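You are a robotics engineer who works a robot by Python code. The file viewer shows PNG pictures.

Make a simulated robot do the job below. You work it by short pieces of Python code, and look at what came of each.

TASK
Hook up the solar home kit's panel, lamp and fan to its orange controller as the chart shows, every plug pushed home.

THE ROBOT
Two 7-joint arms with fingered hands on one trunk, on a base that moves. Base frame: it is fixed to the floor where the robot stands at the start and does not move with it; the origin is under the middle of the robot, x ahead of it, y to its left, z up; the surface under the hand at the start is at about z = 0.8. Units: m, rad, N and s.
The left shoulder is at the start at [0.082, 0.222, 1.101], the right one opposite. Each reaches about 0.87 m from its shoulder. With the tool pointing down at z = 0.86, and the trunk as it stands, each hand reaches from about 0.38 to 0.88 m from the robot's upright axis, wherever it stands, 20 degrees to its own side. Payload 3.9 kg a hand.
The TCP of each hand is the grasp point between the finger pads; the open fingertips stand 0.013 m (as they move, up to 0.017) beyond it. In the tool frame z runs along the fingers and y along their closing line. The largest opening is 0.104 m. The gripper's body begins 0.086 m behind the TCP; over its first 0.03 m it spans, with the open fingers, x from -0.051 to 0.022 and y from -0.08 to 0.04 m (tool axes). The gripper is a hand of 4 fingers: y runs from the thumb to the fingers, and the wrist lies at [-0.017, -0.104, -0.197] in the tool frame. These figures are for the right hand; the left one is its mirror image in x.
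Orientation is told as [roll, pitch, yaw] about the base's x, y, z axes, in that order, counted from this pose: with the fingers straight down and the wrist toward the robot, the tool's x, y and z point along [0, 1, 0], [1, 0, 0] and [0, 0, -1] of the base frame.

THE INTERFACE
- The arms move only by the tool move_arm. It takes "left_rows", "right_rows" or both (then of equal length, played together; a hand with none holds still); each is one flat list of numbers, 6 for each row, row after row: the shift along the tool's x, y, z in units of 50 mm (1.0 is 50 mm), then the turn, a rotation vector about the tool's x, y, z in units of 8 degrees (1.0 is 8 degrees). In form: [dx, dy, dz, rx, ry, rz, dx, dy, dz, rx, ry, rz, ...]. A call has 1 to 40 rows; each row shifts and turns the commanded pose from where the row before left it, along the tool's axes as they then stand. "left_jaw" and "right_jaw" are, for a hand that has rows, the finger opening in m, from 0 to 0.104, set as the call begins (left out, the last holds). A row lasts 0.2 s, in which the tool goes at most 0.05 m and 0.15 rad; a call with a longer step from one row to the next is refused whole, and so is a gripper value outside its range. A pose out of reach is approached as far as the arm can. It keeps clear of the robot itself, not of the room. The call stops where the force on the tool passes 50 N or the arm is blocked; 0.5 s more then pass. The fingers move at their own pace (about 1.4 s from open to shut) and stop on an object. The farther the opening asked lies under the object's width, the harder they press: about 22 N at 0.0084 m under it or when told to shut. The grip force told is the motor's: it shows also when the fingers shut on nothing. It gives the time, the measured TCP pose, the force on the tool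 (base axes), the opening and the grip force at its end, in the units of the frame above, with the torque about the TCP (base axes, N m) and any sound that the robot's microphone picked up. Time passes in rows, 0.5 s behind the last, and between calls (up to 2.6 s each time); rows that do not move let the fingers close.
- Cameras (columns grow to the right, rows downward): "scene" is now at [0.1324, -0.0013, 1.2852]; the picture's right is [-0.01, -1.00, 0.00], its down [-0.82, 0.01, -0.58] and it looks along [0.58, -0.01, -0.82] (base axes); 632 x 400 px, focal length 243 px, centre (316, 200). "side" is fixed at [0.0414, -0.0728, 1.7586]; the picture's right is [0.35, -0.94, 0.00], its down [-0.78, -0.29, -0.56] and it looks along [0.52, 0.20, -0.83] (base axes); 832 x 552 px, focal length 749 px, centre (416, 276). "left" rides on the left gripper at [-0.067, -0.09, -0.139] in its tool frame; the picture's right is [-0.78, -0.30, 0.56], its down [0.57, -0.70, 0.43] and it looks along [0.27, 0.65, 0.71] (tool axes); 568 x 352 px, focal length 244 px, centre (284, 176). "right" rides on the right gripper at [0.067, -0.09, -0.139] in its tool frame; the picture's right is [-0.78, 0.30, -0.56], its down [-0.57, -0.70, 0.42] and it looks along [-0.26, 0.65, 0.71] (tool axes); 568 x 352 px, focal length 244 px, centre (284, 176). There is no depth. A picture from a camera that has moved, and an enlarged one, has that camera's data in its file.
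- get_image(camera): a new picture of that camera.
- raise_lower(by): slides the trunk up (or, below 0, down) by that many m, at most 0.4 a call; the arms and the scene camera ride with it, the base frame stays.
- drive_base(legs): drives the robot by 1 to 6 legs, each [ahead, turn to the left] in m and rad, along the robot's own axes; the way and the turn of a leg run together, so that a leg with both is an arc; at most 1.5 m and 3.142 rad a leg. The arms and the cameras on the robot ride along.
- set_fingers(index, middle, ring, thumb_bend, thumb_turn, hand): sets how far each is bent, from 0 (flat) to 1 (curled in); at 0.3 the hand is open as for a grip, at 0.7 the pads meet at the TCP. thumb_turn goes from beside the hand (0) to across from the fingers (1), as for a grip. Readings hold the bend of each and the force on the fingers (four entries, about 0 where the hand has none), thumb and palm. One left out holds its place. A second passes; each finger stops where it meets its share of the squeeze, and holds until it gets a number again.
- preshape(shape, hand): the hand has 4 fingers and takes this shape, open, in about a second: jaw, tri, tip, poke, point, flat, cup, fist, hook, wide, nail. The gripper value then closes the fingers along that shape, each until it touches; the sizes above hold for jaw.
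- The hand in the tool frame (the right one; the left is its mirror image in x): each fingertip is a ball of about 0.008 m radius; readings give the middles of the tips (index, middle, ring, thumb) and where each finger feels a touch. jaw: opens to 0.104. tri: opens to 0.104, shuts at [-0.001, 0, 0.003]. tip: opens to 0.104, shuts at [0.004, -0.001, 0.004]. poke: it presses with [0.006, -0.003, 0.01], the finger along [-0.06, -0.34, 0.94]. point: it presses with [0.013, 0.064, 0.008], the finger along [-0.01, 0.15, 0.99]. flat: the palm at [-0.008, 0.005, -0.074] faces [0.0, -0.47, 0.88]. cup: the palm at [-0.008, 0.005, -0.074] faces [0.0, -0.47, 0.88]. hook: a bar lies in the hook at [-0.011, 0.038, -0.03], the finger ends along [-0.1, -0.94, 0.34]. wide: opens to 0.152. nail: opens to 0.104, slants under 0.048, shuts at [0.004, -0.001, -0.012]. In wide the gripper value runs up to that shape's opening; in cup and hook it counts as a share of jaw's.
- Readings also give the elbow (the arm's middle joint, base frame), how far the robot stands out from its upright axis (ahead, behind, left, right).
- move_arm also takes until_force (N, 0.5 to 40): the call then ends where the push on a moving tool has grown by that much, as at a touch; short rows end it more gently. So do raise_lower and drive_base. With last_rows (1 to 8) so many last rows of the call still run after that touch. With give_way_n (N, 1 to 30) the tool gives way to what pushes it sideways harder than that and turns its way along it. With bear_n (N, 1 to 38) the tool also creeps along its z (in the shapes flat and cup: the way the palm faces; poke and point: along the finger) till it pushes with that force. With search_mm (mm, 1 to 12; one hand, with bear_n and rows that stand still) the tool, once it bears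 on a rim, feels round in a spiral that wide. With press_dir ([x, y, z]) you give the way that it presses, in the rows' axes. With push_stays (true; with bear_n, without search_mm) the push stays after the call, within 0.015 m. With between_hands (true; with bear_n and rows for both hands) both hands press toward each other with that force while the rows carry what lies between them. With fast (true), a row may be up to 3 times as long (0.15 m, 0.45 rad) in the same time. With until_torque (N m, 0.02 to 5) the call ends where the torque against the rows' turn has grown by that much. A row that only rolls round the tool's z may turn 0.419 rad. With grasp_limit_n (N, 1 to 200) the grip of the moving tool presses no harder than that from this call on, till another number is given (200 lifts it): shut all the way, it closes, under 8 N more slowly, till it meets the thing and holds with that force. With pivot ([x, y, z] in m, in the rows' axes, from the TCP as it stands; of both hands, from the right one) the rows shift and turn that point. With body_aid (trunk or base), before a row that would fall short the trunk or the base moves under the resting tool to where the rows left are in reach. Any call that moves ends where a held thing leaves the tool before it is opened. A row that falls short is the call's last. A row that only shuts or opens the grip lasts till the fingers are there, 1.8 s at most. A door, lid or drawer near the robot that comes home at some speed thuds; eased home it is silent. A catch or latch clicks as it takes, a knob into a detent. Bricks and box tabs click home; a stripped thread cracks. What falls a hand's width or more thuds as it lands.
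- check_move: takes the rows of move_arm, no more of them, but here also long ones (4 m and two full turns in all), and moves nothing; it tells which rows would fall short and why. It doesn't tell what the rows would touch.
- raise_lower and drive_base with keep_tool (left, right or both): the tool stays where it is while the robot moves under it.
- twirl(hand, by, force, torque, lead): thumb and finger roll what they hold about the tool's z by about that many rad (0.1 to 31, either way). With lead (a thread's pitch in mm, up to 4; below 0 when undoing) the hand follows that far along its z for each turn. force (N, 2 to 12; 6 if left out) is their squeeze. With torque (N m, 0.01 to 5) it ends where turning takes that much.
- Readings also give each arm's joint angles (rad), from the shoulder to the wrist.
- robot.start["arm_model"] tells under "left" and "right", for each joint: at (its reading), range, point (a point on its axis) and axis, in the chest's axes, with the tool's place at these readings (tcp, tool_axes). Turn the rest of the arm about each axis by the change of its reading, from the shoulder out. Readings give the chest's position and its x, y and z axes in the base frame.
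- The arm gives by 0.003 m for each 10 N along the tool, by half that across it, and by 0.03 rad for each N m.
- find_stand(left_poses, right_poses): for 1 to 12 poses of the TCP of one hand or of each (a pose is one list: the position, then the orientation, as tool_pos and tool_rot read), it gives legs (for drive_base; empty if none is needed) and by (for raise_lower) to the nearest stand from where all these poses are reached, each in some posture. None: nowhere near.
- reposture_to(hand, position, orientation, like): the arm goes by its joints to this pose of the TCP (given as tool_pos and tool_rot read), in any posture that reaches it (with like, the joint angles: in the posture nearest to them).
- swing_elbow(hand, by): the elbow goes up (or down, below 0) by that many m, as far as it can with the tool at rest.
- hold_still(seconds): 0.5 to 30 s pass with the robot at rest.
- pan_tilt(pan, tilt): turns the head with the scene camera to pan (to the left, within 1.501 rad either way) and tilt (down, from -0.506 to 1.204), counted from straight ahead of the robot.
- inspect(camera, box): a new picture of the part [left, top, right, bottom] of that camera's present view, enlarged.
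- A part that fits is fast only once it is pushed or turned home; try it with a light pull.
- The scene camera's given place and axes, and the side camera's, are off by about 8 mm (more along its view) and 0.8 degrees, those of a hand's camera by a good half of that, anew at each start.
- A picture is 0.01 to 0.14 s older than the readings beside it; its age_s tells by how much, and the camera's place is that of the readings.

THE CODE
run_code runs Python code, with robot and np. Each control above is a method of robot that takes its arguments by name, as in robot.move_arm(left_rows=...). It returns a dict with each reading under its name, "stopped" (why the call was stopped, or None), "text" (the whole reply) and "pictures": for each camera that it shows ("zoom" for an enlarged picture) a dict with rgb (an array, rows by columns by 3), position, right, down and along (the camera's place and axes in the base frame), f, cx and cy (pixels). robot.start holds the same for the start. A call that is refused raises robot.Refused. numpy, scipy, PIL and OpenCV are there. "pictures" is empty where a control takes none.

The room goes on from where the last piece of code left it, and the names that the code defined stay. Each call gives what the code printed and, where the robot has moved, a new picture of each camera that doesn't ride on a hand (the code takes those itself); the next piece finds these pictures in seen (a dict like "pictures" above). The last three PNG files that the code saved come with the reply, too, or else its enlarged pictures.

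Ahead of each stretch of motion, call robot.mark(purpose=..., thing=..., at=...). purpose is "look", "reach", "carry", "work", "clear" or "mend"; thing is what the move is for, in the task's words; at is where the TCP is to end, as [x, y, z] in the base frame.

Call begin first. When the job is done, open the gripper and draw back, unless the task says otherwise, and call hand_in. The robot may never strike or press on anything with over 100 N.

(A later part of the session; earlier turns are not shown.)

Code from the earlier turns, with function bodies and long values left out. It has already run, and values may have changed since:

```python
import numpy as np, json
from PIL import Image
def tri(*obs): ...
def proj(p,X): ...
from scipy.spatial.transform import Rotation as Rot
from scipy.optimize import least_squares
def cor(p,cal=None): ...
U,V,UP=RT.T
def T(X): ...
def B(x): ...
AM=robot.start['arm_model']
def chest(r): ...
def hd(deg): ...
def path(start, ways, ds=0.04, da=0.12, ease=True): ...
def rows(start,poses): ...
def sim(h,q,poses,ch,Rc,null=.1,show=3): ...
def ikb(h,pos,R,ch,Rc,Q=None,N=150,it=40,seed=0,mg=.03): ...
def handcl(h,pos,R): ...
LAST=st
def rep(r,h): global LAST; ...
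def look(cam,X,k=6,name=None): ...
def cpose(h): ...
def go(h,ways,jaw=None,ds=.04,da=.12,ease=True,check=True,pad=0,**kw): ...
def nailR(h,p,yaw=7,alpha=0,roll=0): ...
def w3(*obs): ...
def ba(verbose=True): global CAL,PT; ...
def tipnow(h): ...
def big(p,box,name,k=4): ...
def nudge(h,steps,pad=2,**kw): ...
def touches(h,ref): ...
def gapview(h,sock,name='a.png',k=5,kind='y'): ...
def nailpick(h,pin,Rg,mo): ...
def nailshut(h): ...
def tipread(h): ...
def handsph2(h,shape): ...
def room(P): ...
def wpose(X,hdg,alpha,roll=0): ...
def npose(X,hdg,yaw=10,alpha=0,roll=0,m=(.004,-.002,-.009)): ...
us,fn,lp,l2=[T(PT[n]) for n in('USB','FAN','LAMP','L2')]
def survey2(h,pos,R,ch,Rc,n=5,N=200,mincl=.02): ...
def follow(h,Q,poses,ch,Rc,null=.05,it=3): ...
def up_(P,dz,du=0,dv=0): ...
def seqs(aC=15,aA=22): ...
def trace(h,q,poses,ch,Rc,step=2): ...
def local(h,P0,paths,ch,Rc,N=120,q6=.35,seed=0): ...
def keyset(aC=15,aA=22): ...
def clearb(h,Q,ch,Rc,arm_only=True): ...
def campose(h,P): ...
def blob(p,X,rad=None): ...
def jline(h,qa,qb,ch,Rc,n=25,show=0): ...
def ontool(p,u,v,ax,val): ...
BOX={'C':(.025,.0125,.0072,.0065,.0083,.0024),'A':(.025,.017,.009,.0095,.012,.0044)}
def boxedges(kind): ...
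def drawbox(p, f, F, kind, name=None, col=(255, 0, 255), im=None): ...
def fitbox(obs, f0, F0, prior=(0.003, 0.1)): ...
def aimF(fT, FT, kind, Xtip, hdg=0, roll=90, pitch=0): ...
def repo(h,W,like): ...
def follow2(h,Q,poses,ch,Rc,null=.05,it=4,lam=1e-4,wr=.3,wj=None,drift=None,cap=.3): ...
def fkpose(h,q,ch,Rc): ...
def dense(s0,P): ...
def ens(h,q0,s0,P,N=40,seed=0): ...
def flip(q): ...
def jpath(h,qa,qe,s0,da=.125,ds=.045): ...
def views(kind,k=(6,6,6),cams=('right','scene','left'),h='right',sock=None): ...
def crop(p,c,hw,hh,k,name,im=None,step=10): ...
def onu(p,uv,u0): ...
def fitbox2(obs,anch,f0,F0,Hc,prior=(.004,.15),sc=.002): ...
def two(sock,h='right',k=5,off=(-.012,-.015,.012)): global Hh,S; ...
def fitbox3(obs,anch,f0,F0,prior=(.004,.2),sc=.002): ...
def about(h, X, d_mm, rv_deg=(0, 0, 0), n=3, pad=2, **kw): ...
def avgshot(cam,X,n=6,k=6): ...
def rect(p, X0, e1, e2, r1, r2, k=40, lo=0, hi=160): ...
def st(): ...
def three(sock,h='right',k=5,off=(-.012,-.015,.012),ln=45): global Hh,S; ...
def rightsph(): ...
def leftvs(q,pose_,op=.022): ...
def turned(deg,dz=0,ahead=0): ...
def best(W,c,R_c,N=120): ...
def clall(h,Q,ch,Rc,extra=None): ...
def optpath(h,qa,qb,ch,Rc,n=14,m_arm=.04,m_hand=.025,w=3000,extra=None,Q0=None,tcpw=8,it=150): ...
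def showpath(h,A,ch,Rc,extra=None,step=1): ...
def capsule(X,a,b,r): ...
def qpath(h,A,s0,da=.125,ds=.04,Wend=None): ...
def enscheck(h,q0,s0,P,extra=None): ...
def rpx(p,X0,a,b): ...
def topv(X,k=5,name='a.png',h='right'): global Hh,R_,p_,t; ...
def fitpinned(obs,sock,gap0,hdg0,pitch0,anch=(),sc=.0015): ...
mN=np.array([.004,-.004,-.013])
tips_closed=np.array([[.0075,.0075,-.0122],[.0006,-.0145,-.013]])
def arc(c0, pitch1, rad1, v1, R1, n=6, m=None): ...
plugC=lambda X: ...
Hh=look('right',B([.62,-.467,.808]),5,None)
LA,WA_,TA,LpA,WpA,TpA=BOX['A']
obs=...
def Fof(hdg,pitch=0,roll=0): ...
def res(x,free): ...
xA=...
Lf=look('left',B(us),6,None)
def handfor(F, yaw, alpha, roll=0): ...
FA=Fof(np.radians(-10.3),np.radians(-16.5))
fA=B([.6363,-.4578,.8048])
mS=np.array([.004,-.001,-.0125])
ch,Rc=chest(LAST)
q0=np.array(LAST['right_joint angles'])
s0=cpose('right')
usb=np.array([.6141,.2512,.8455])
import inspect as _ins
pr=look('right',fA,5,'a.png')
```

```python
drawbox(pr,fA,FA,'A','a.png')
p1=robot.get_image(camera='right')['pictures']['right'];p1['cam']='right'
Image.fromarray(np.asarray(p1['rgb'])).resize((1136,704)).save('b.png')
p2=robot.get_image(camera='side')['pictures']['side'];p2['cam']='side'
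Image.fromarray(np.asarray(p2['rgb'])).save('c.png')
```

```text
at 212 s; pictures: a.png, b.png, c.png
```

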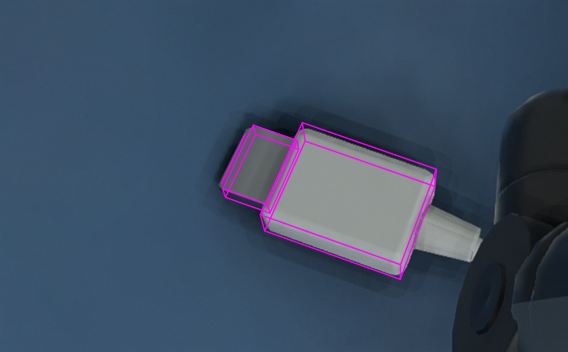

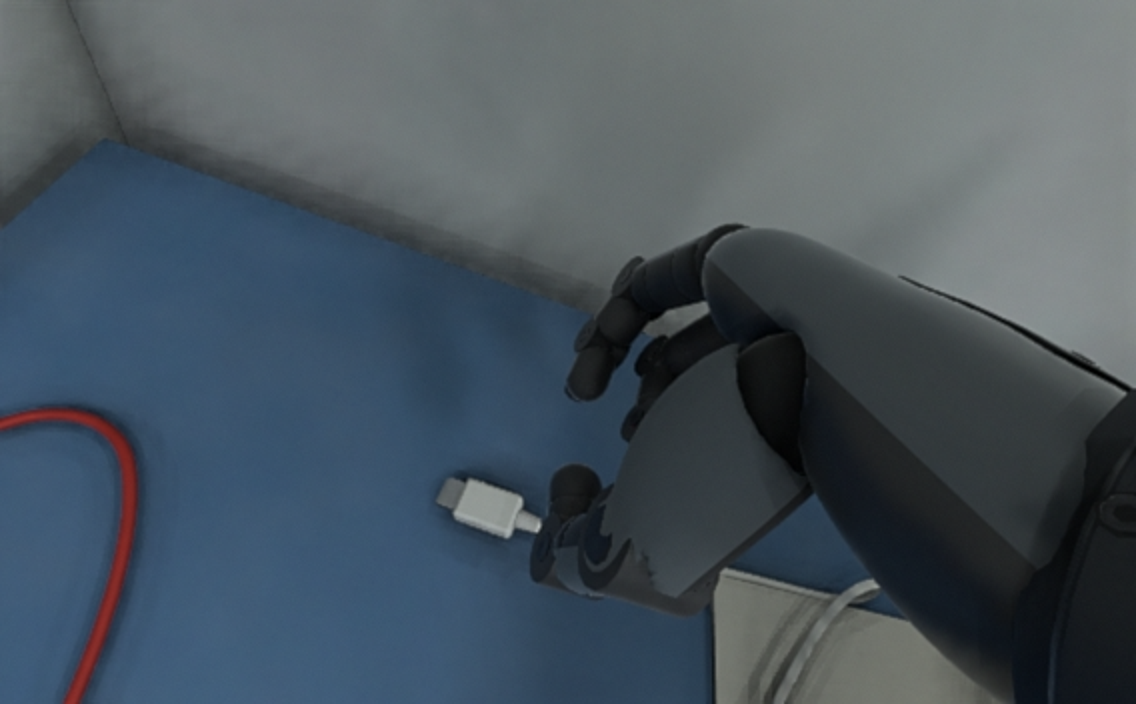

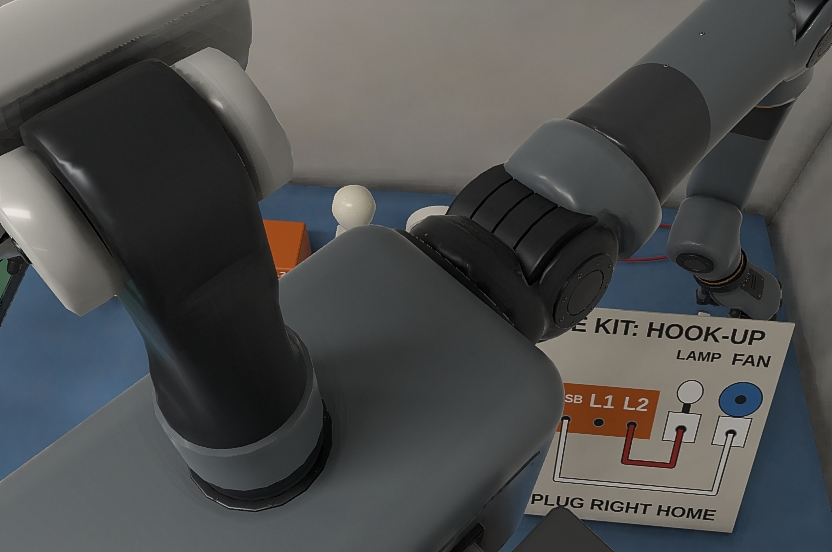

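```python
h='right';pr0=pr
ch,Rc=chest(LAST)
p_,R_=cpose(h)
print('now',T(p_),T(p_+R_@mN))
for yaw,al in[(22,20),(24,20),(24,24),(28,22)]:
    Rg=handfor(FA,yaw,al,0);Xp=fA+FA@np.array([-.034,0,-.001]);pg=Xp-Rg@mN
    print(yaw,al,'pinch',T(Xp),'tcp',T(pg),'turn deg',np.degrees(Rot.from_matrix(Rg@R_.T).magnitude()).round(1),handcl(h,pg,Rg))
    print('  closed tips in plug frame',((FA.T@(pg[:,None]+Rg@tips_closed.T-fA[:,None])).T*1e3).round(1).tolist(),'z',[T(pg+Rg@x)[2] for x in tips_closed])
    t=np.array(LAST['right_fingertips'])[[0,3]]
    print('  open tips in plug frame',((FA.T@(pg[:,None]+Rg@t.T-fA[:,None])).T*1e3).round(1).tolist(),'z',[T(pg+Rg@x)[2] for x in t])
```

```text
now [ 0.6107 -0.4674  0.8662] [ 0.6126 -0.4648  0.88  ]
22 20 pinch [ 0.6045 -0.452   0.8154] tcp [ 0.5998 -0.4534  0.8021] turn deg 21.2 [('table', 0.005), ('foot', 0.048), ('side', 0.09)]
  closed tips in plug frame [[-34.7, 12.0, 0.1], [-33.3, -11.0, -1.3]] z [np.float64(0.8145519492543462), np.float64(0.8154630169531123)]
  open tips in plug frame [[-37.7, 21.9, 1.7], [-31.2, -16.3, -2.3]] z [np.float64(0.8138467173402604), np.float64(0.8159007589901425)]
24 20 pinch [ 0.6045 -0.452   0.8154] tcp [ 0.5997 -0.4532  0.8021] turn deg 23.0 [('table', 0.005), ('foot', 0.048), ('strut1', 0.09)]
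  closed tips in plug frame [[-35.1, 11.9, 0.3], [-32.9, -11.0, -1.4]] z [np.float64(0.8145264779746183), np.float64(0.815486443479812)]
  open tips in plug frame [[-38.4, 21.8, 2.0], [-30.7, -16.2, -2.5]] z [np.float64(0.8138001508256316), np.float64(0.8159354789135408)]
24 24 pinch [ 0.6045 -0.452   0.8154] tcp [ 0.6007 -0.4534  0.8018] turn deg 21.8 [('table', 0.005), ('foot', 0.045), ('strut1', 0.088)]
  closed tips in plug frame [[-35.0, 11.9, 0.3], [-32.9, -11.0, -1.5]] z [np.float64(0.814428998670268), np.float64(0.8155673627259806)]
  open tips in plug frame [[-38.2, 21.8, 2.3], [-30.8, -16.2, -2.7]] z [np.float64(0.8134473784603856), np.float64(0.8161846410998843)]
28 22 pinch [ 0.6045 -0.452   0.8154] tcp [ 0.6001 -0.4529  0.802 ] turn deg 26.2 [('table', 0.005), ('foot', 0.047), ('strut1', 0.087)]
  closed tips in plug frame [[-35.8, 11.8, 0.6], [-32.2, -10.9, -1.7]] z [np.float64(0.8143977543787118), np.float64(0.8156000773946238)]
  open tips in plug frame [[-39.7, 21.3, 2.7], [-29.7, -15.9, -3.1]] z [np.float64(0.8134783653655806), np.float64(0.8161681406920692)]
at 212 s; pictures: none, as the robot has not moved
```

```python
Rg=handfor(FA,24,21,0);Xp=fA+FA@np.array([-.035,0,-.001]);pg=Xp-Rg@mN
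robot.mark(purpose='reach',thing="controller's white USB plug",at=[float(x) for x in pg])
W=[(pg+UP*.025,Rg)]
P=path(cpose(h),W,.02,.1);q,w=sim(h,LAST['right_joint angles'],P,ch,Rc,null=.05,show=2);print(w)
assert w[0]>0.02
r=go(h,W,ds=.02,da=.1,pad=1)
pr1=look('right',fA+FA@np.array([-.015,0,0]),4,'a.png');drawbox(pr1,fA,FA,'A','b.png')
p1=robot.get_image(camera='right')['pictures']['right'];p1['cam']='right'
Image.fromarray(np.asarray(p1['rgb'])).resize((1136,704)).save('c.png')
```

```text
0 [ 0.609 -0.466  0.862] [-0.19  1.84 -1.36  1.56 -1.87  0.48 -0.16] err 0.000 (0.056, 'chart', 16) elb [ 0.54 -0.32  1.4 ]
2 [ 0.604 -0.46   0.845] [-0.17  1.77 -1.36  1.46 -1.57  0.57 -0.35] err 0.000 (0.048, 'table', 49) elb [ 0.54 -0.32  1.38]
4 [ 0.6   -0.454  0.83 ] [-0.17  1.71 -1.34  1.37 -1.39  0.66 -0.44] err 0.000 (0.033, 'table', 49) elb [ 0.54 -0.32  1.36]
5 [ 0.599 -0.453  0.827] [-0.17  1.69 -1.34  1.35 -1.36  0.69 -0.46] err 0.000 (0.03, 'table', 49) elb [ 0.54 -0.32  1.35]
(0.03, 'table', 49, 5)
sim q [-0.17  1.69 -1.34  1.35 -1.36  0.69 -0.46] worst (0.03, 'table', 49, 5) rows 6
t 213.4 stop: None | T [ 0.5965 -0.4543  0.8234] rot [0.075, 0.024, -1.889] F [-0.5  0.4  0.2] M [-0.03, -0.01, 0.03] open 0.0245 grip 0.0
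  q [-0.169, 1.679, -1.332, 1.339, -1.379, 0.693, -0.438] elb [ 0.539 -0.322  1.35 ] chest z 1.3479 clear (0.027, 'table', 49)
  tips [[0.0081, 0.018, -0.0117], [-0.0115, -0.0044, -0.0459], [-0.0305, -0.0065, -0.0536], [0.0007, -0.0203, -0.0133]] ff [0.1, 0.0, 0.1, 0.0, 0.0, 0.1] bend [0.71, 0.93, 0.95, 0.5, 1.0]
   ["right joints allow a turn about the tool's z of: [4.538, -1.047]"]
  cpose [ 0.5967 -0.4535  0.8239] off mm [-2.3 -0.4 -3.4] deg [-0.53  0.1  -0.09]
at 213 s; pictures: scene, side, a.png, b.png, c.png
```

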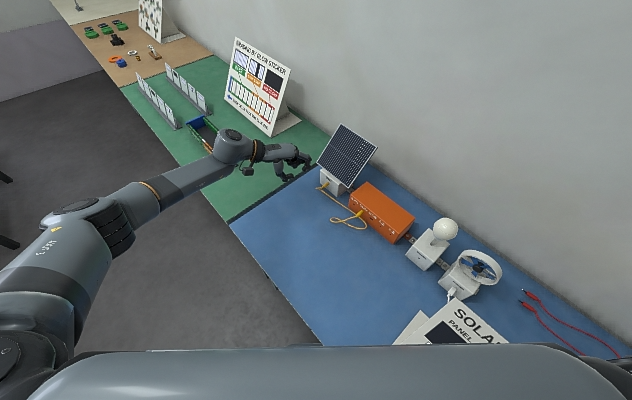

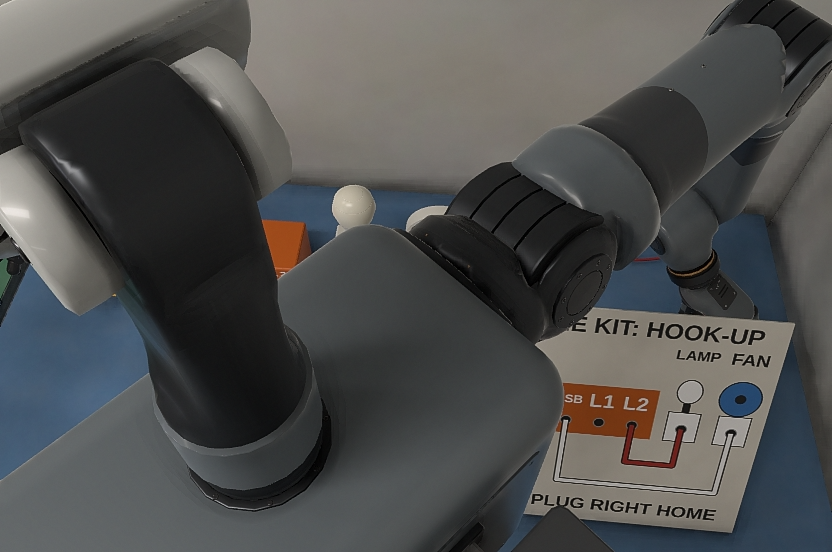

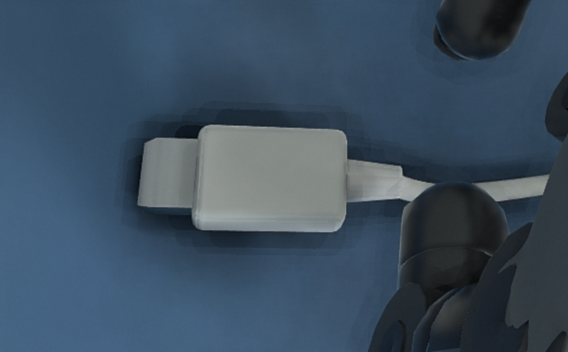

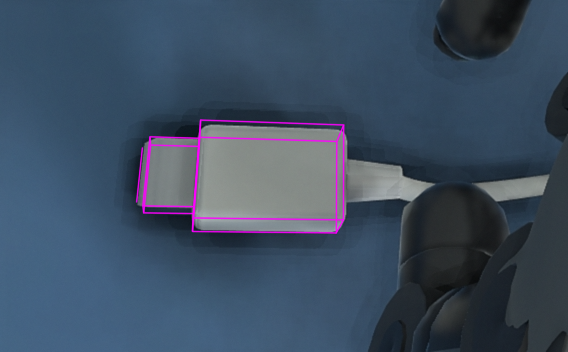

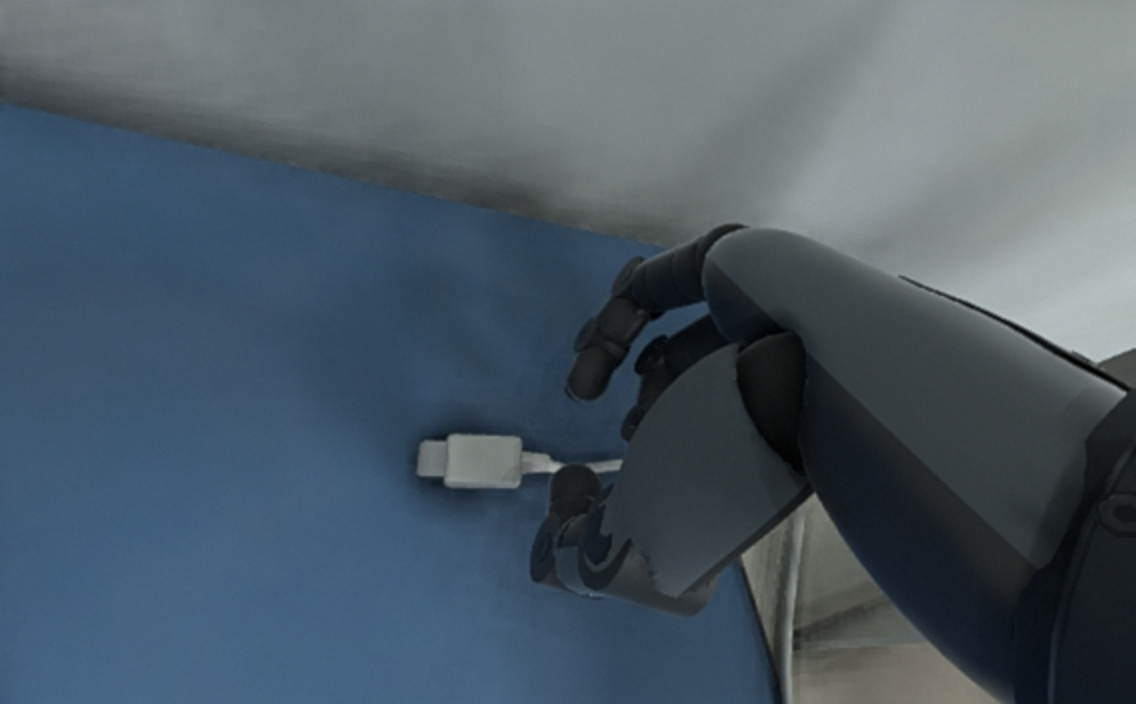

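```python
for nm,a_,b_ in[('sleeve end',(476,245),(401,182)),('sleeve root',(421,227),(346,180)),('blade tip top',(236,157),(146,172)),('body top centre',(347,198),(270,172))]:
    X,e=tri((cor(pr0),*a_),(cor(pr1),*b_));print(nm,T(X),e,(FA.T@(X-fA)*1e3).round(1))
print(T(np.array(pr0['position'])),T(np.array(pr1['position'])))
```

```text
sleeve end [ 0.6035 -0.4509  0.8171] [0.0001, 0.0001] [-35.7  -0.9  -2.2]
sleeve root [ 0.6127 -0.4526  0.8141] [0.0001, 0.0001] [-25.8  -0.9  -2.1]
blade tip top [ 0.6452 -0.4588  0.8059] [0.0, 0.0] [ 8.3 -0.6 -3.6]
body top centre [ 0.6259 -0.4552  0.8122] [0.0004, 0.0004] [-12.3  -0.7  -4. ]
[ 0.6648 -0.3995  1.0221] [ 0.6919 -0.414   0.9696]
at 213 s; pictures: none, as the robot has not moved
```

```python
fA=fA+FA@np.array([-.0005,-.0008,0])
Xp=fA+FA@np.array([-.034,0,-.001]);pg=Xp-Rg@mN
r=go(h,[(pg,Rg)],ds=.007,ease=False,pad=1,until_force=3)
p_,R_=cpose(h);t=np.array(LAST['right_fingertips'])[[0,3]]
print('open tips in plug frame',((FA.T@(p_[:,None]+R_@t.T-fA[:,None])).T*1e3).round(1).tolist())
print('closed tips in plug frame',((FA.T@(p_[:,None]+R_@tips_closed.T-fA[:,None])).T*1e3).round(1).tolist())
pr2=look('right',fA+FA@np.array([-.02,0,0]),4,'a.png');drawbox(pr2,fA,FA,'A','b.png')
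```

```text
sim q [-0.16  1.6  -1.33  1.26 -1.38  0.7  -0.46] worst (0.005, 'table', 49, 3) rows 4
t 214.7 stop: None | T [ 0.6007 -0.452   0.7999] rot [0.068, 0.034, -1.886] F [-0.2 -0.1 -0.1] M [0.01, 0.02, -0.02] open 0.0245 grip 0.0
  q [-0.11, 1.602, -1.396, 1.251, -1.351, 0.682, -0.471] elb [ 0.54  -0.321  1.329] chest z 1.3477 clear (0.003, 'table', 49)
  tips [[0.0081, 0.018, -0.0117], [-0.0115, -0.0044, -0.0459], [-0.0305, -0.0065, -0.0536], [0.0007, -0.0203, -0.0133]] ff [0.0, 0.0, 0.0, 0.0, 0.0, 0.0] bend [0.71, 0.93, 0.95, 0.5, 1.0]
   ["right joints allow a turn about the tool's z of: [3.84, -1.047]"]
  cpose [ 0.6003 -0.4521  0.8012] off mm [ 0.7  0.3 -1. ] deg [ 0.16  0.21 -0.01]
open tips in plug frame [[-37.5, 21.4, 2.9], [-29.8, -16.6, -1.8]]
closed tips in plug frame [[-34.2, 11.6, 1.1], [-32.0, -11.3, -0.7]]
at 215 s; pictures: scene, side, a.png, b.png
```

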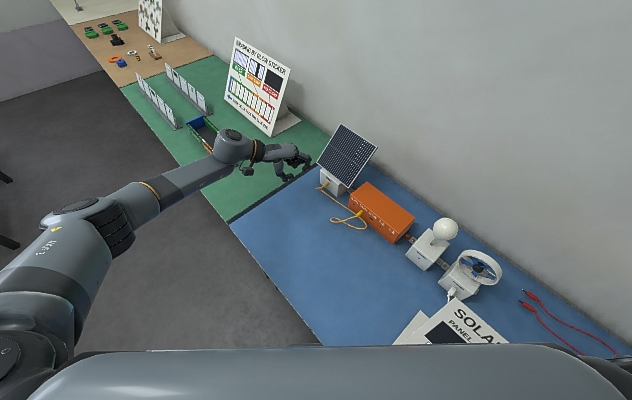

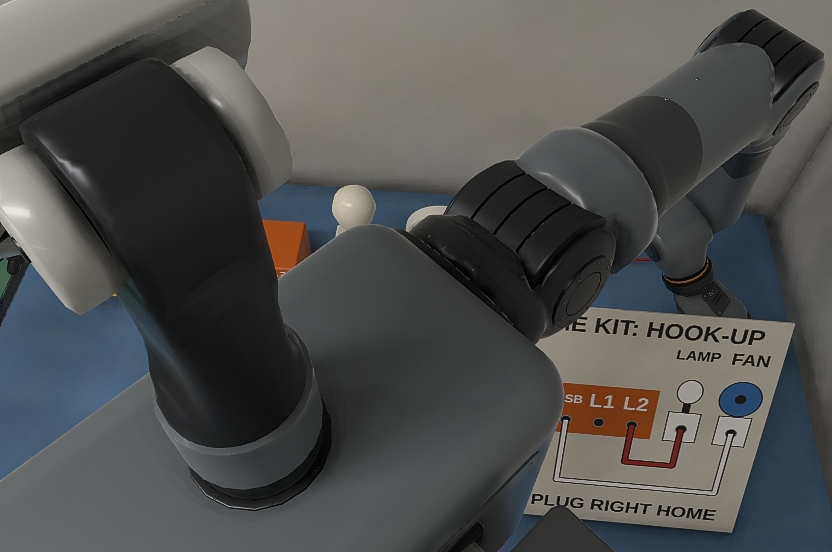

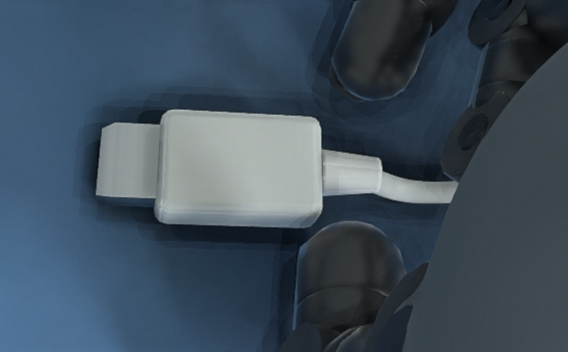

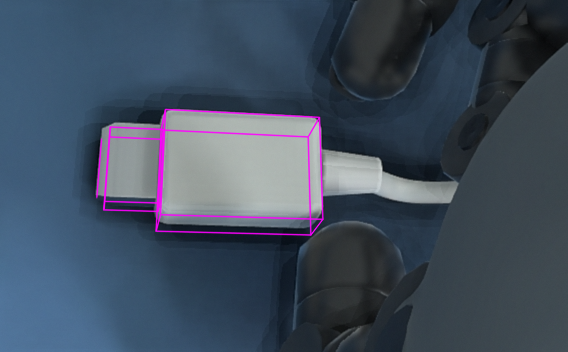

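```python
d=T(FA@np.array([-1.0,.4,-1.0]))
r=nudge(h,[d],pad=8,right_jaw=0.0,grasp_limit_n=6)
print(r.get('right_touch'))
p_,R_=cpose(h);t=np.array(LAST['right_fingertips'])[[0,3]]
print('tips in plug frame',((FA.T@(p_[:,None]+R_@t.T-fA[:,None])).T*1e3).round(1).tolist())
pr3=look('right',fA+FA@np.array([-.02,0,0]),4,'a.png');drawbox(pr3,fA,FA,'A','b.png')
```

```text
t 216.9 stop: None | T [ 0.599  -0.4531  0.8026] rot [0.068, 0.033, -1.889] F [-0.6  0.4 -0.1] M [-0.02, -0.03, 0.01] open 0.0 grip 6.2
  q [-0.113, 1.607, -1.396, 1.258, -1.353, 0.679, -0.468] elb [ 0.541 -0.323  1.329] chest z 1.3477 clear (0.005, 'table', 49)
  tips [[0.0079, 0.0046, -0.0115], [-0.0106, -0.0032, -0.0528], [-0.03, -0.0073, -0.0612], [0.0006, -0.0108, -0.0126]] ff [4.3, 0.0, 0.0, 0.1, 4.4, 0.0] bend [0.76, 0.98, 1.0, 0.51, 1.0]
   ["right joints allow a turn about the tool's z of: [3.84, -1.047]"]
  moved mm [-2.7 -0.9  0.5]
[[0.0058, -0.0011, -0.0125], None, None, [0.0039, -0.0055, -0.0124]]
tips in plug frame [[-35.0, 10.5, 1.4], [-35.8, -6.5, 0.5]]
at 217 s; pictures: scene, side, a.png, b.png
```

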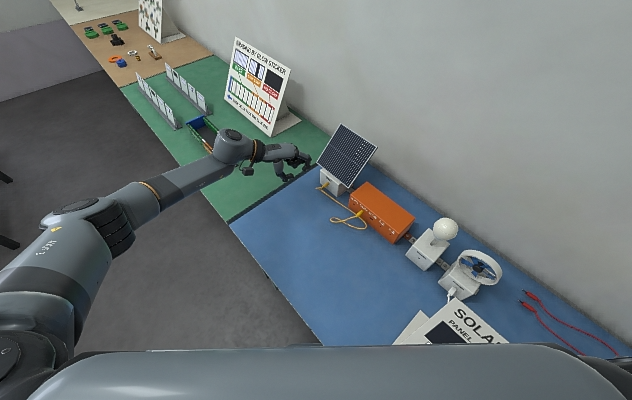

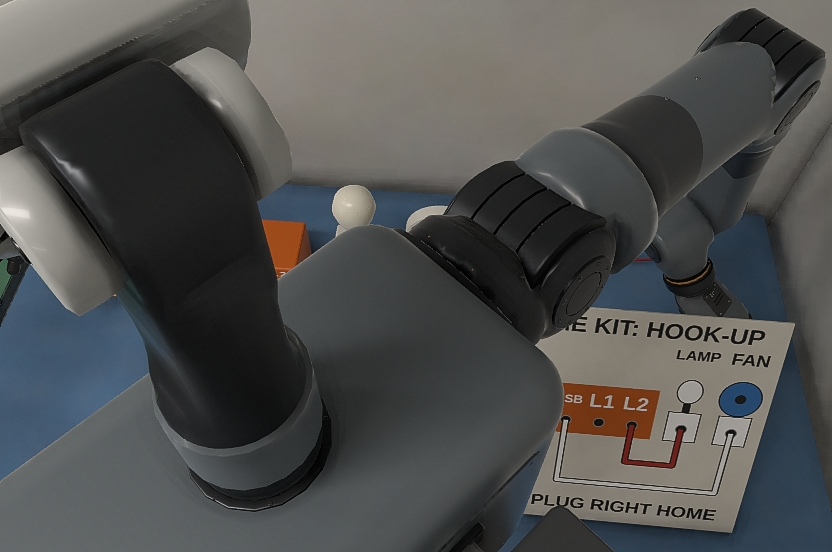

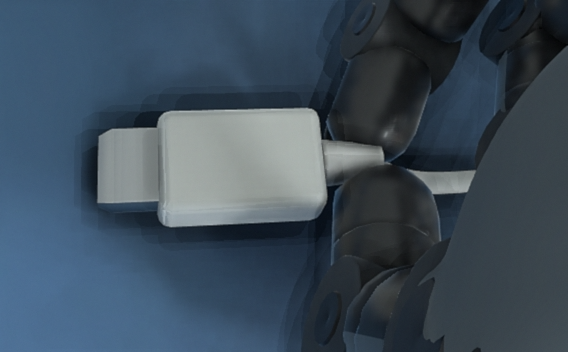

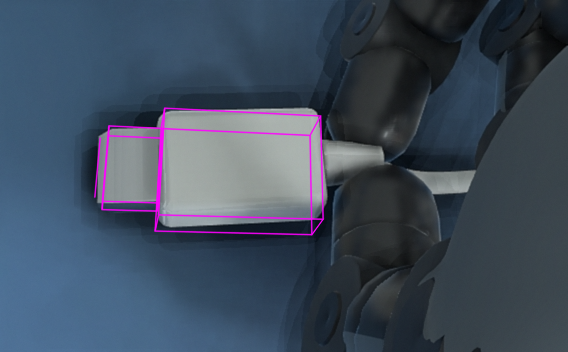

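```python
usb_=np.array([.6141,.2512,.8455])
robot.mark(purpose='carry',thing="controller's white USB plug",at=[float(x) for x in B(usb_+[-.055,0,-.012])])
r=nudge(h,[[0,0,0],[0,0,4],[0,0,12],[0,1,22],[0,3,34],[0,5,44]],pad=1,right_jaw=0.0,grasp_limit_n=10)
print(r.get('right_touch'))
p_,R_=cpose(h)
pr4=look('right',p_+R_@mS+R_@Rg.T@FA[:,0]*.015,4,'a.png')
p1=robot.get_image(camera='right')['pictures']['right'];p1['cam']='right'
Image.fromarray(np.asarray(p1['rgb'])).resize((1136,704)).save('c.png')
```

```text
t 218.7 stop: None | T [ 0.5999 -0.448   0.8458] rot [0.068, 0.033, -1.889] F [0.3 0.6 0.3] M [-0.01, 0.0, 0.03] open 0.0 grip 10.2
  q [-0.127, 1.765, -1.386, 1.422, -1.337, 0.679, -0.454] elb [ 0.543 -0.32   1.377] chest z 1.3477 clear (0.05, 'table', 49)
  tips [[0.0083, 0.0042, -0.0116], [-0.0108, -0.0021, -0.0562], [-0.0304, -0.0053, -0.0647], [0.0006, -0.0108, -0.0126]] ff [6.7, 0.0, 0.1, 0.0, 7.0, 0.1] bend [0.76, 1.0, 1.0, 0.51, 1.0]
   ["right joints allow a turn about the tool's z of: [4.538, -1.047]"]
  moved mm [ 1.7  6.2 44.4]
[[0.0062, -0.0008, -0.0129], None, None, [0.0042, -0.0056, -0.0129]]
at 219 s; pictures: scene, side, a.png, c.png
```

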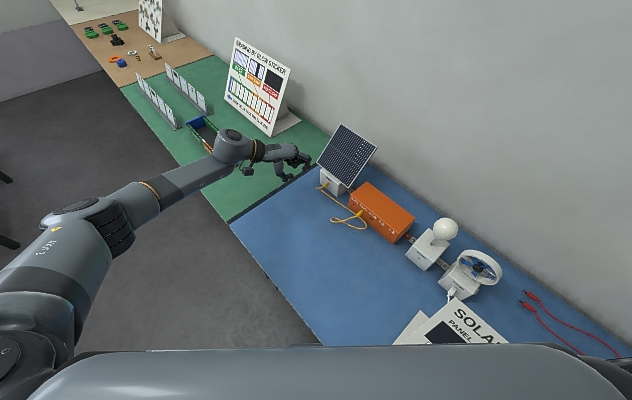

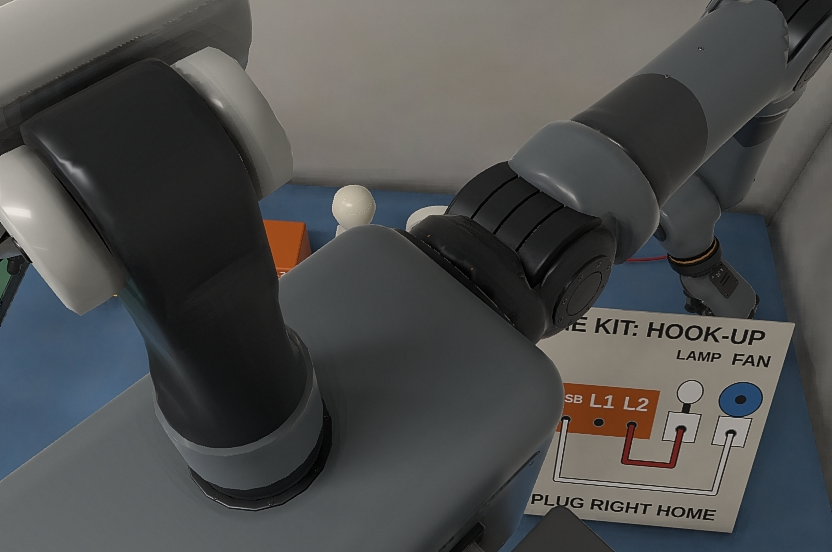

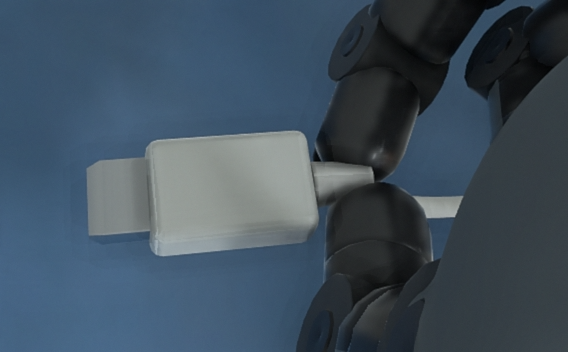

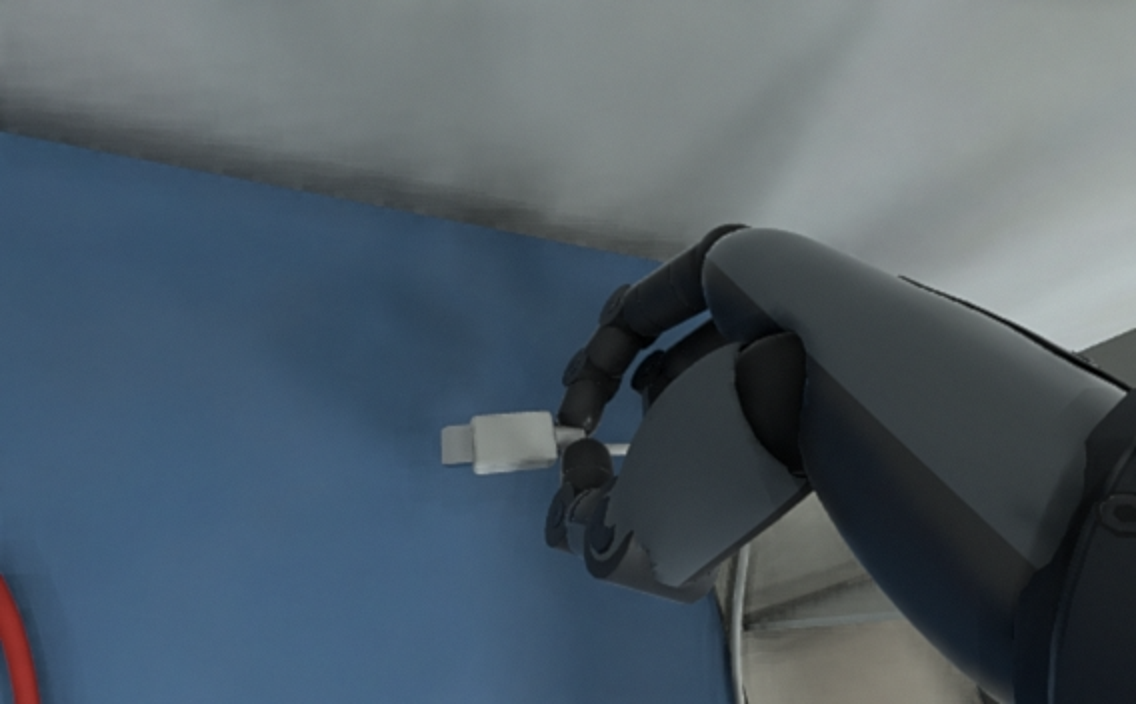

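```python
pr5=avgshot('right',p_+R_@mS+R_@Rg.T@FA[:,0]*.015,4,6);pr5['rgb']=pr5['rgb'].astype(np.uint8)
crop(pr5,(284,176),284,176,2,'a.png',step=20)
F0=R_@Rg.T@FA;f0=p_+R_@np.array([.0052,-.0032,-.0129])+F0[:,0]*.034
drawbox(pr5,f0,F0,'A','b.png')
```

```text
a.png origin 0 0 k 2
at 219 s; pictures: a.png, b.png
```

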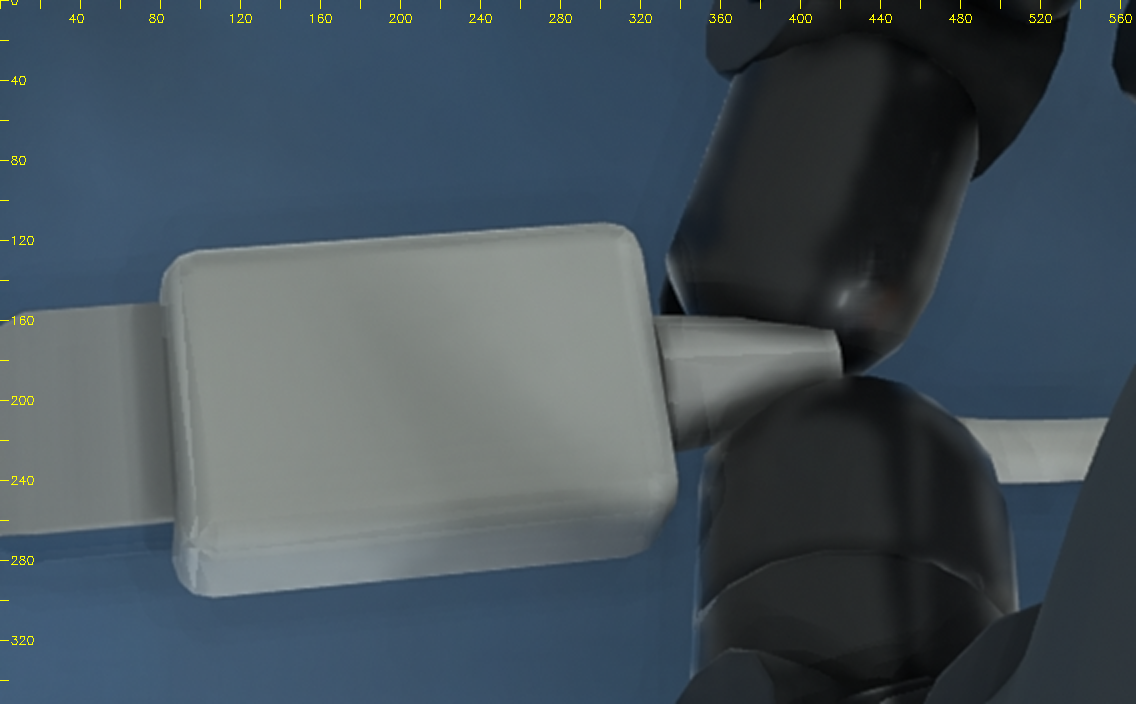

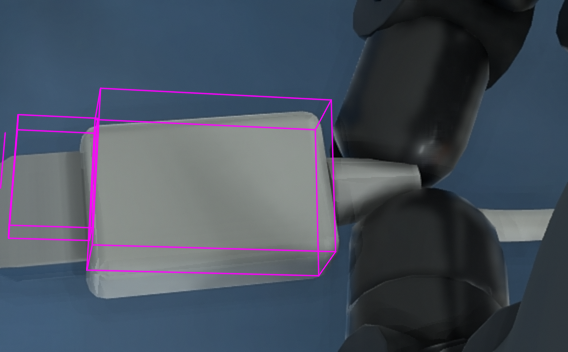

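```python
L_,W_,H_=.025,.0085,.0045
obs=[(pr5,(0,W_,-H_),82,125),(pr5,(-L_,W_,-H_),320,109),(pr5,(0,-W_,-H_),89,277),(pr5,(-L_,-W_,-H_),342,254),(pr5,(0,-W_,H_),90,301),(pr5,(-L_,-W_,H_),324,278),(pr5,(-.036,0,0),419,191)]
f1,F1=fitbox(obs,f0,F0,prior=(.003,.25))
def angs(F):
    a=T(F[:,0]);w=T(F[:,1]);return np.degrees([np.arctan2(a[1],a[0]),np.arcsin(a[2]),np.arctan2(-w[2],np.hypot(w[0],w[1]))]).round(1)
print(angs(F0),angs(F1),'touch mid in plug frame',(F1.T@(p_+R_@np.array([.0052,-.0032,-.0129])-f1)*1e3).round(1))
im=drawbox(pr5,f1,F1,'A');crop(pr5,(284,176),284,176,2,'a.png',im,step=20)
drawbox(pr4,f1,F1,'A','b.png')
fT=R_.T@(f1-p_);FT=R_.T@F1;print(fT,FT)
```

```text
fit res px [ 2.6 -4.8 -2.6 -2.9  2.8  0.3 -4.7  2.8  1.1  2.8  0.9  5.4 -0.2 -3.7] sd mm/deg [0.3 0.3 0.6] [0.9 0.8 0.4]
[-10.3 -16.6   0. ] [ -4.6 -19.6   3.6] touch mid in plug frame [-34.5   0.1   0.9]
a.png origin 0 0 k 2
[ 0.0329 -0.0191  0.0003] [[ 0.792   0.4718 -0.3875]
 [-0.4563  0.8791  0.1378]
 [ 0.4057  0.0677  0.9115]]
at 219 s; pictures: a.png, b.png
```

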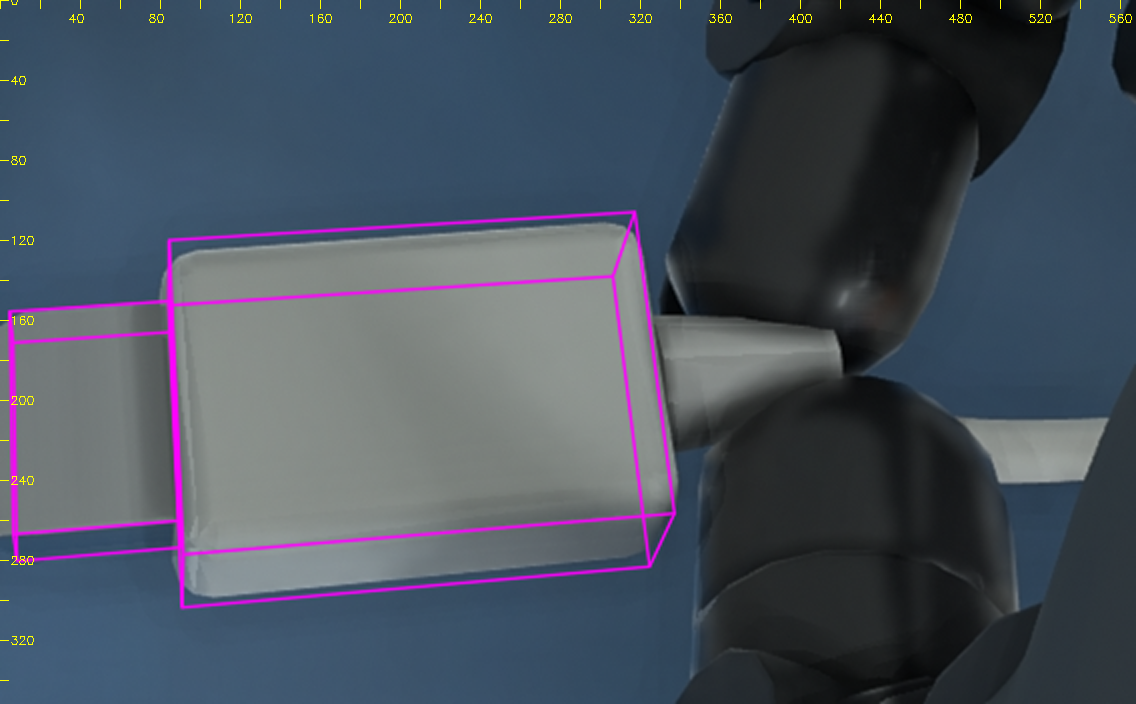

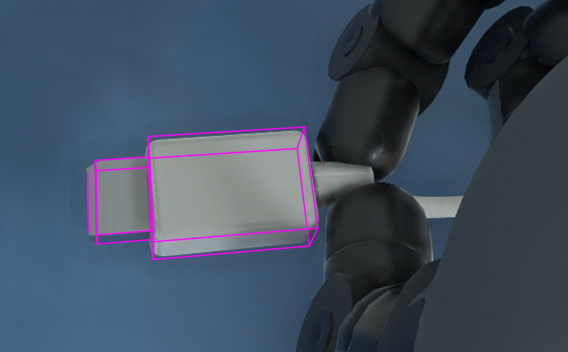

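```python
BOX['A']=(0.025,0.017,0.009,0.0107,0.012,0.0044)
ch,Rc=chest(LAST);q0=np.array(LAST['right_joint angles']);s0=cpose(h)
Ru=Fof(0)@FT.T
def tcpA(gap,dv=0,dz=0,R=None):
    R=Ru if R is None else R
    return B(usb_+[-gap,dv,dz])-R@(fT+FT[:,0]*BOX['A'][3])
pu=tcpA(.02)
print(T(pu),handcl(h,tcpA(-.0107),Ru))
```

```text
[0.5485 0.2499 0.8304] [('ctrl', 0.014), ('table', 0.033), ('panel', 0.071)]
at 219 s; pictures: none, as the robot has not moved
```

```python
Q,ok=ikb(h,pu,Ru,ch,Rc,N=300);Q=Q[ok];c_,k_,E_=clearb(h,Q,ch,Rc)
rg=np.array(AM[h]['range']);print(rg.round(2).tolist())
dq=np.linalg.norm(Q-q0,axis=1);mg=np.minimum(Q-rg[:,0],rg[:,1]-Q).min(1)
for i in np.argsort(dq)[:200:10]: print(Q[i].round(2),'d %.2f clear %.3f %s margin %.2f'%(dq[i],c_[i],k_[i],mg[i]))
```

```text
[[-1.15, 2.97], [-0.4, 2.57], [-2.57, 2.57], [0.03, 2.51], [-2.86, 2.86], [-2.01, 2.01], [-3.0, 3.0]]
[ 1.07  0.25 -1.58  0.62 -1.74  1.6   0.56] d 2.54 clear 0.096 panel margin 0.40
[ 1.11  0.25 -1.71  0.61 -1.61  1.57  0.56] d 2.54 clear 0.096 panel margin 0.44
[ 0.98  0.25 -1.33  0.63 -2.    1.68  0.54] d 2.57 clear 0.096 panel margin 0.33
[ 1.19  0.23 -1.94  0.61 -1.37  1.49  0.56] d 2.59 clear 0.096 panel margin 0.52
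[ 0.85  0.22 -0.97  0.67 -2.38  1.79  0.49] d 2.70 clear 0.084 chart margin 0.22
[ 1.35  0.13 -2.47  0.66 -0.81  1.33  0.49] d 2.87 clear 0.098 panel margin 0.10
[ 0.72  0.13 -0.58  0.74 -2.82  1.89  0.38] d 2.98 clear 0.054 chart margin 0.04
[ 0.71  0.13 -0.57  0.74 -2.83  1.89  0.37] d 2.98 clear 0.054 chart margin 0.03
[ 0.84  0.26 -1.26  1.03  1.04 -1.81 -2.27] d 4.30 clear 0.071 chart margin 0.20
[ 0.94  0.3  -1.44  1.05  1.25 -1.72 -2.22] d 4.36 clear 0.099 chart margin 0.29
[ 0.57 -0.29 -0.08  0.71 -0.4  -1.87 -2.79] d 4.45 clear 0.049 self margin 0.11
[ 0.55 -0.37  0.42  0.99  2.22  1.86 -0.08] d 4.76 clear 0.042 self margin 0.03
[ 0.55 -0.36  0.41  0.99  2.23  1.86 -0.08] d 4.76 clear 0.042 self margin 0.04
[ 1.37  0.18 -2.17  1.03  2.02 -1.32 -2.25] d 4.90 clear 0.123 ctrl margin 0.40
at 219 s; pictures: none, as the robot has not moved
```

```python
qb=ikb(h,pu,Ru,ch,Rc,Q=[[1.11,.25,-1.71,.61,-1.61,1.57,.56]])[0][0]
print(ikb(h,tcpA(-.022),Ru,ch,Rc,Q=[qb]))
# via: 8 cm over and a little behind the socket line
pv=pu+B([-.005,-.04,.06]);qv=ikb(h,pv,Ru,ch,Rc,Q=[qb])[0][0];print(qv.round(2))
ex=lambda X:{**plugC(X),'high':np.where((X[:,1]>-.2)&(X[:,1]<.12),X[:,2]-.90,1.)}
A=optpath(h,q0,qv,ch,Rc,n=14,m_arm=.05,m_hand=.04,extra=plugC)
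showpath(h,A,ch,Rc,plugC)
for q in A:
    p,R=fkpose(h,q,ch,Rc);F=R@FT;print(T(p+R@mS).round(3),angs(F))
```

```text
(array([[ 1.1054,  0.2288, -1.7063,  0.4538, -1.6101,  1.5589,  0.4223]]), array([ True]))
[ 1.19  0.54 -1.7   1.12 -1.59  1.61  0.76]
0 [ 0.6   -0.447  0.847] [-0.13  1.76 -1.39  1.42 -1.34  0.68 -0.45] arm 0.109 chart hand 0.050 table
1 [ 0.591 -0.396  0.845] [-0.03  1.77 -1.4   1.5  -1.35  0.78 -0.36] arm 0.113 chart hand 0.048 table
2 [ 0.581 -0.344  0.848] [ 0.08  1.76 -1.41  1.57 -1.36  0.88 -0.27] arm 0.114 chart hand 0.050 table
3 [ 0.571 -0.293  0.854] [ 0.18  1.75 -1.43  1.65 -1.37  0.97 -0.18] arm 0.085 ring hand 0.056 table
4 [ 0.559 -0.241  0.864] [ 0.28  1.73 -1.44  1.72 -1.38  1.06 -0.09] arm 0.059 ring hand 0.062 ring
5 [ 0.547 -0.19   0.878] [ 0.39  1.71 -1.45  1.79 -1.4   1.15  0.  ] arm 0.050 ring hand 0.040 ring
6 [ 0.535 -0.14   0.895] [ 0.5   1.67 -1.45  1.86 -1.41  1.23  0.09] arm 0.049 ring hand 0.038 ring
7 [ 0.537 -0.085  0.908] [ 0.62  1.59 -1.45  1.87 -1.43  1.3   0.18] arm 0.056 ring hand 0.039 ring
8 [ 0.541 -0.036  0.914] [ 0.73  1.48 -1.46  1.83 -1.44  1.37  0.26] arm 0.050 bulb hand 0.045 chart
9 [0.541 0.012 0.919] [ 0.83  1.36 -1.47  1.79 -1.46  1.42  0.33] arm 0.049 bulb hand 0.039 bulb
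10 [0.544 0.049 0.912] [ 0.9   1.23 -1.5   1.69 -1.48  1.46  0.41] arm 0.057 bulb hand 0.040 bulb
11 [0.546 0.082 0.903] [ 0.96  1.09 -1.54  1.58 -1.5   1.5   0.48] arm 0.076 bulb hand 0.055 bulb
12 [0.546 0.115 0.896] [ 1.02  0.95 -1.57  1.47 -1.52  1.53  0.55] arm 0.101 bulb hand 0.054 ctrl
13 [0.546 0.147 0.892] [ 1.08  0.82 -1.61  1.36 -1.54  1.56  0.62] arm 0.122 bulb hand 0.053 ctrl
14 [0.545 0.179 0.89 ] [ 1.13  0.68 -1.65  1.24 -1.56  1.59  0.69] arm 0.139 panel hand 0.056 ctrl
15 [0.544 0.21  0.89 ] [ 1.19  0.54 -1.7   1.12 -1.59  1.61  0.76] arm 0.142 panel hand 0.060 ctrl
[ 0.603 -0.448  0.859] [ -4.4 -19.5   3.7]
[ 0.594 -0.398  0.858] [ -7.2 -21.9   4.7]
[ 0.585 -0.346  0.86 ] [ -9.3 -24.3   5.3]
[ 0.575 -0.295  0.866] [-10.3 -26.8   5.7]
[ 0.564 -0.244  0.876] [-10.2 -28.9   6. ]
[ 0.552 -0.193  0.89 ] [ -8.9 -30.7   6.4]
[ 0.541 -0.143  0.907] [ -6.3 -31.8   7.1]
[ 0.542 -0.088  0.92 ] [ -3.1 -31.    8.3]
[ 0.546 -0.039  0.925] [ -0.8 -29.4   8.9]
[0.545 0.009 0.932] [  1.7 -27.4   9.1]
[0.548 0.047 0.925] [  1.3 -24.8   7.6]
[0.549 0.081 0.916] [  0.5 -21.6   5.7]
[0.549 0.114 0.909] [ -0.  -17.5   3.8]
[0.548 0.147 0.905] [ -0.2 -12.5   2.1]
[0.545 0.179 0.903] [-0.2 -6.6  0.8]
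[0.542 0.21  0.903] [-0. -0. -0.]
at 219 s; pictures: none, as the robot has not moved
```

```python
P=qpath(h,A,s0,da=.11,ds=.04)
H=enscheck(h,q0,s0,P,plugC)
vs=np.array([T(p)[1] for p,R in P]);k=int(np.argmin(abs(vs-.04)))+1;print(len(P),k,vs.round(2))
d_,ks=clall(h,H.reshape(-1,7),ch,Rc,plugC);print('min all',d_.min())
assert d_.min()>.025
r=robot.move_arm(right_rows=rows(s0,P[:k]));rep(r,h);print(r.get('right_touch'))
p_,R_=cpose(h)
p1=robot.get_image(camera='right')['pictures']['right'];p1['cam']='right'
Image.fromarray(np.asarray(p1['rgb'])).resize((1136,704)).save('a.png')
S=look('scene',B([.55,-.1,.82]),2.2,'b.png')
```

```text
rows 19 end [ 1.16  0.55 -1.65  1.12 -1.63  1.63  0.76] sd [0.09 0.01 0.15 0.   0.14 0.08 0.01] arm clearance min/10%/median 0.045 0.045 0.046 bulb max step 0.08
19 14 [-0.43 -0.39 -0.35 -0.31 -0.28 -0.24 -0.2  -0.17 -0.13 -0.09 -0.06 -0.02  0.02  0.06  0.1   0.13  0.17  0.2   0.21]
min all 0.03562357134116705
t 222.1 stop: None | T [0.5449 0.0522 0.9109] rot [-0.034, 0.053, -1.82] F [ 0.1 -0.3  0. ] M [0.03, 0.03, 0.01] open 0.0 grip 9.9
  q [0.62, 1.155, -1.126, 1.674, -1.66, 1.646, 0.421] elb [ 0.605 -0.168  1.253] chest z 1.3473 clear (0.04, 'bulb', 35)
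  tips [[0.0083, 0.0042, -0.0116], [-0.0108, -0.0021, -0.0562], [-0.0304, -0.0053, -0.0647], [0.0006, -0.0108, -0.0126]] ff [6.1, 0.0, 0.0, 0.0, 6.7, 0.0] bend [0.76, 1.0, 1.0, 0.51, 1.0]
   ["right joints allow a turn about the tool's z of: [4.887, -2.269]"]
[[0.0063, -0.0004, -0.0136], None, None, [0.0046, -0.0063, -0.0128]]
at 222 s; pictures: scene, side, a.png, b.png
```

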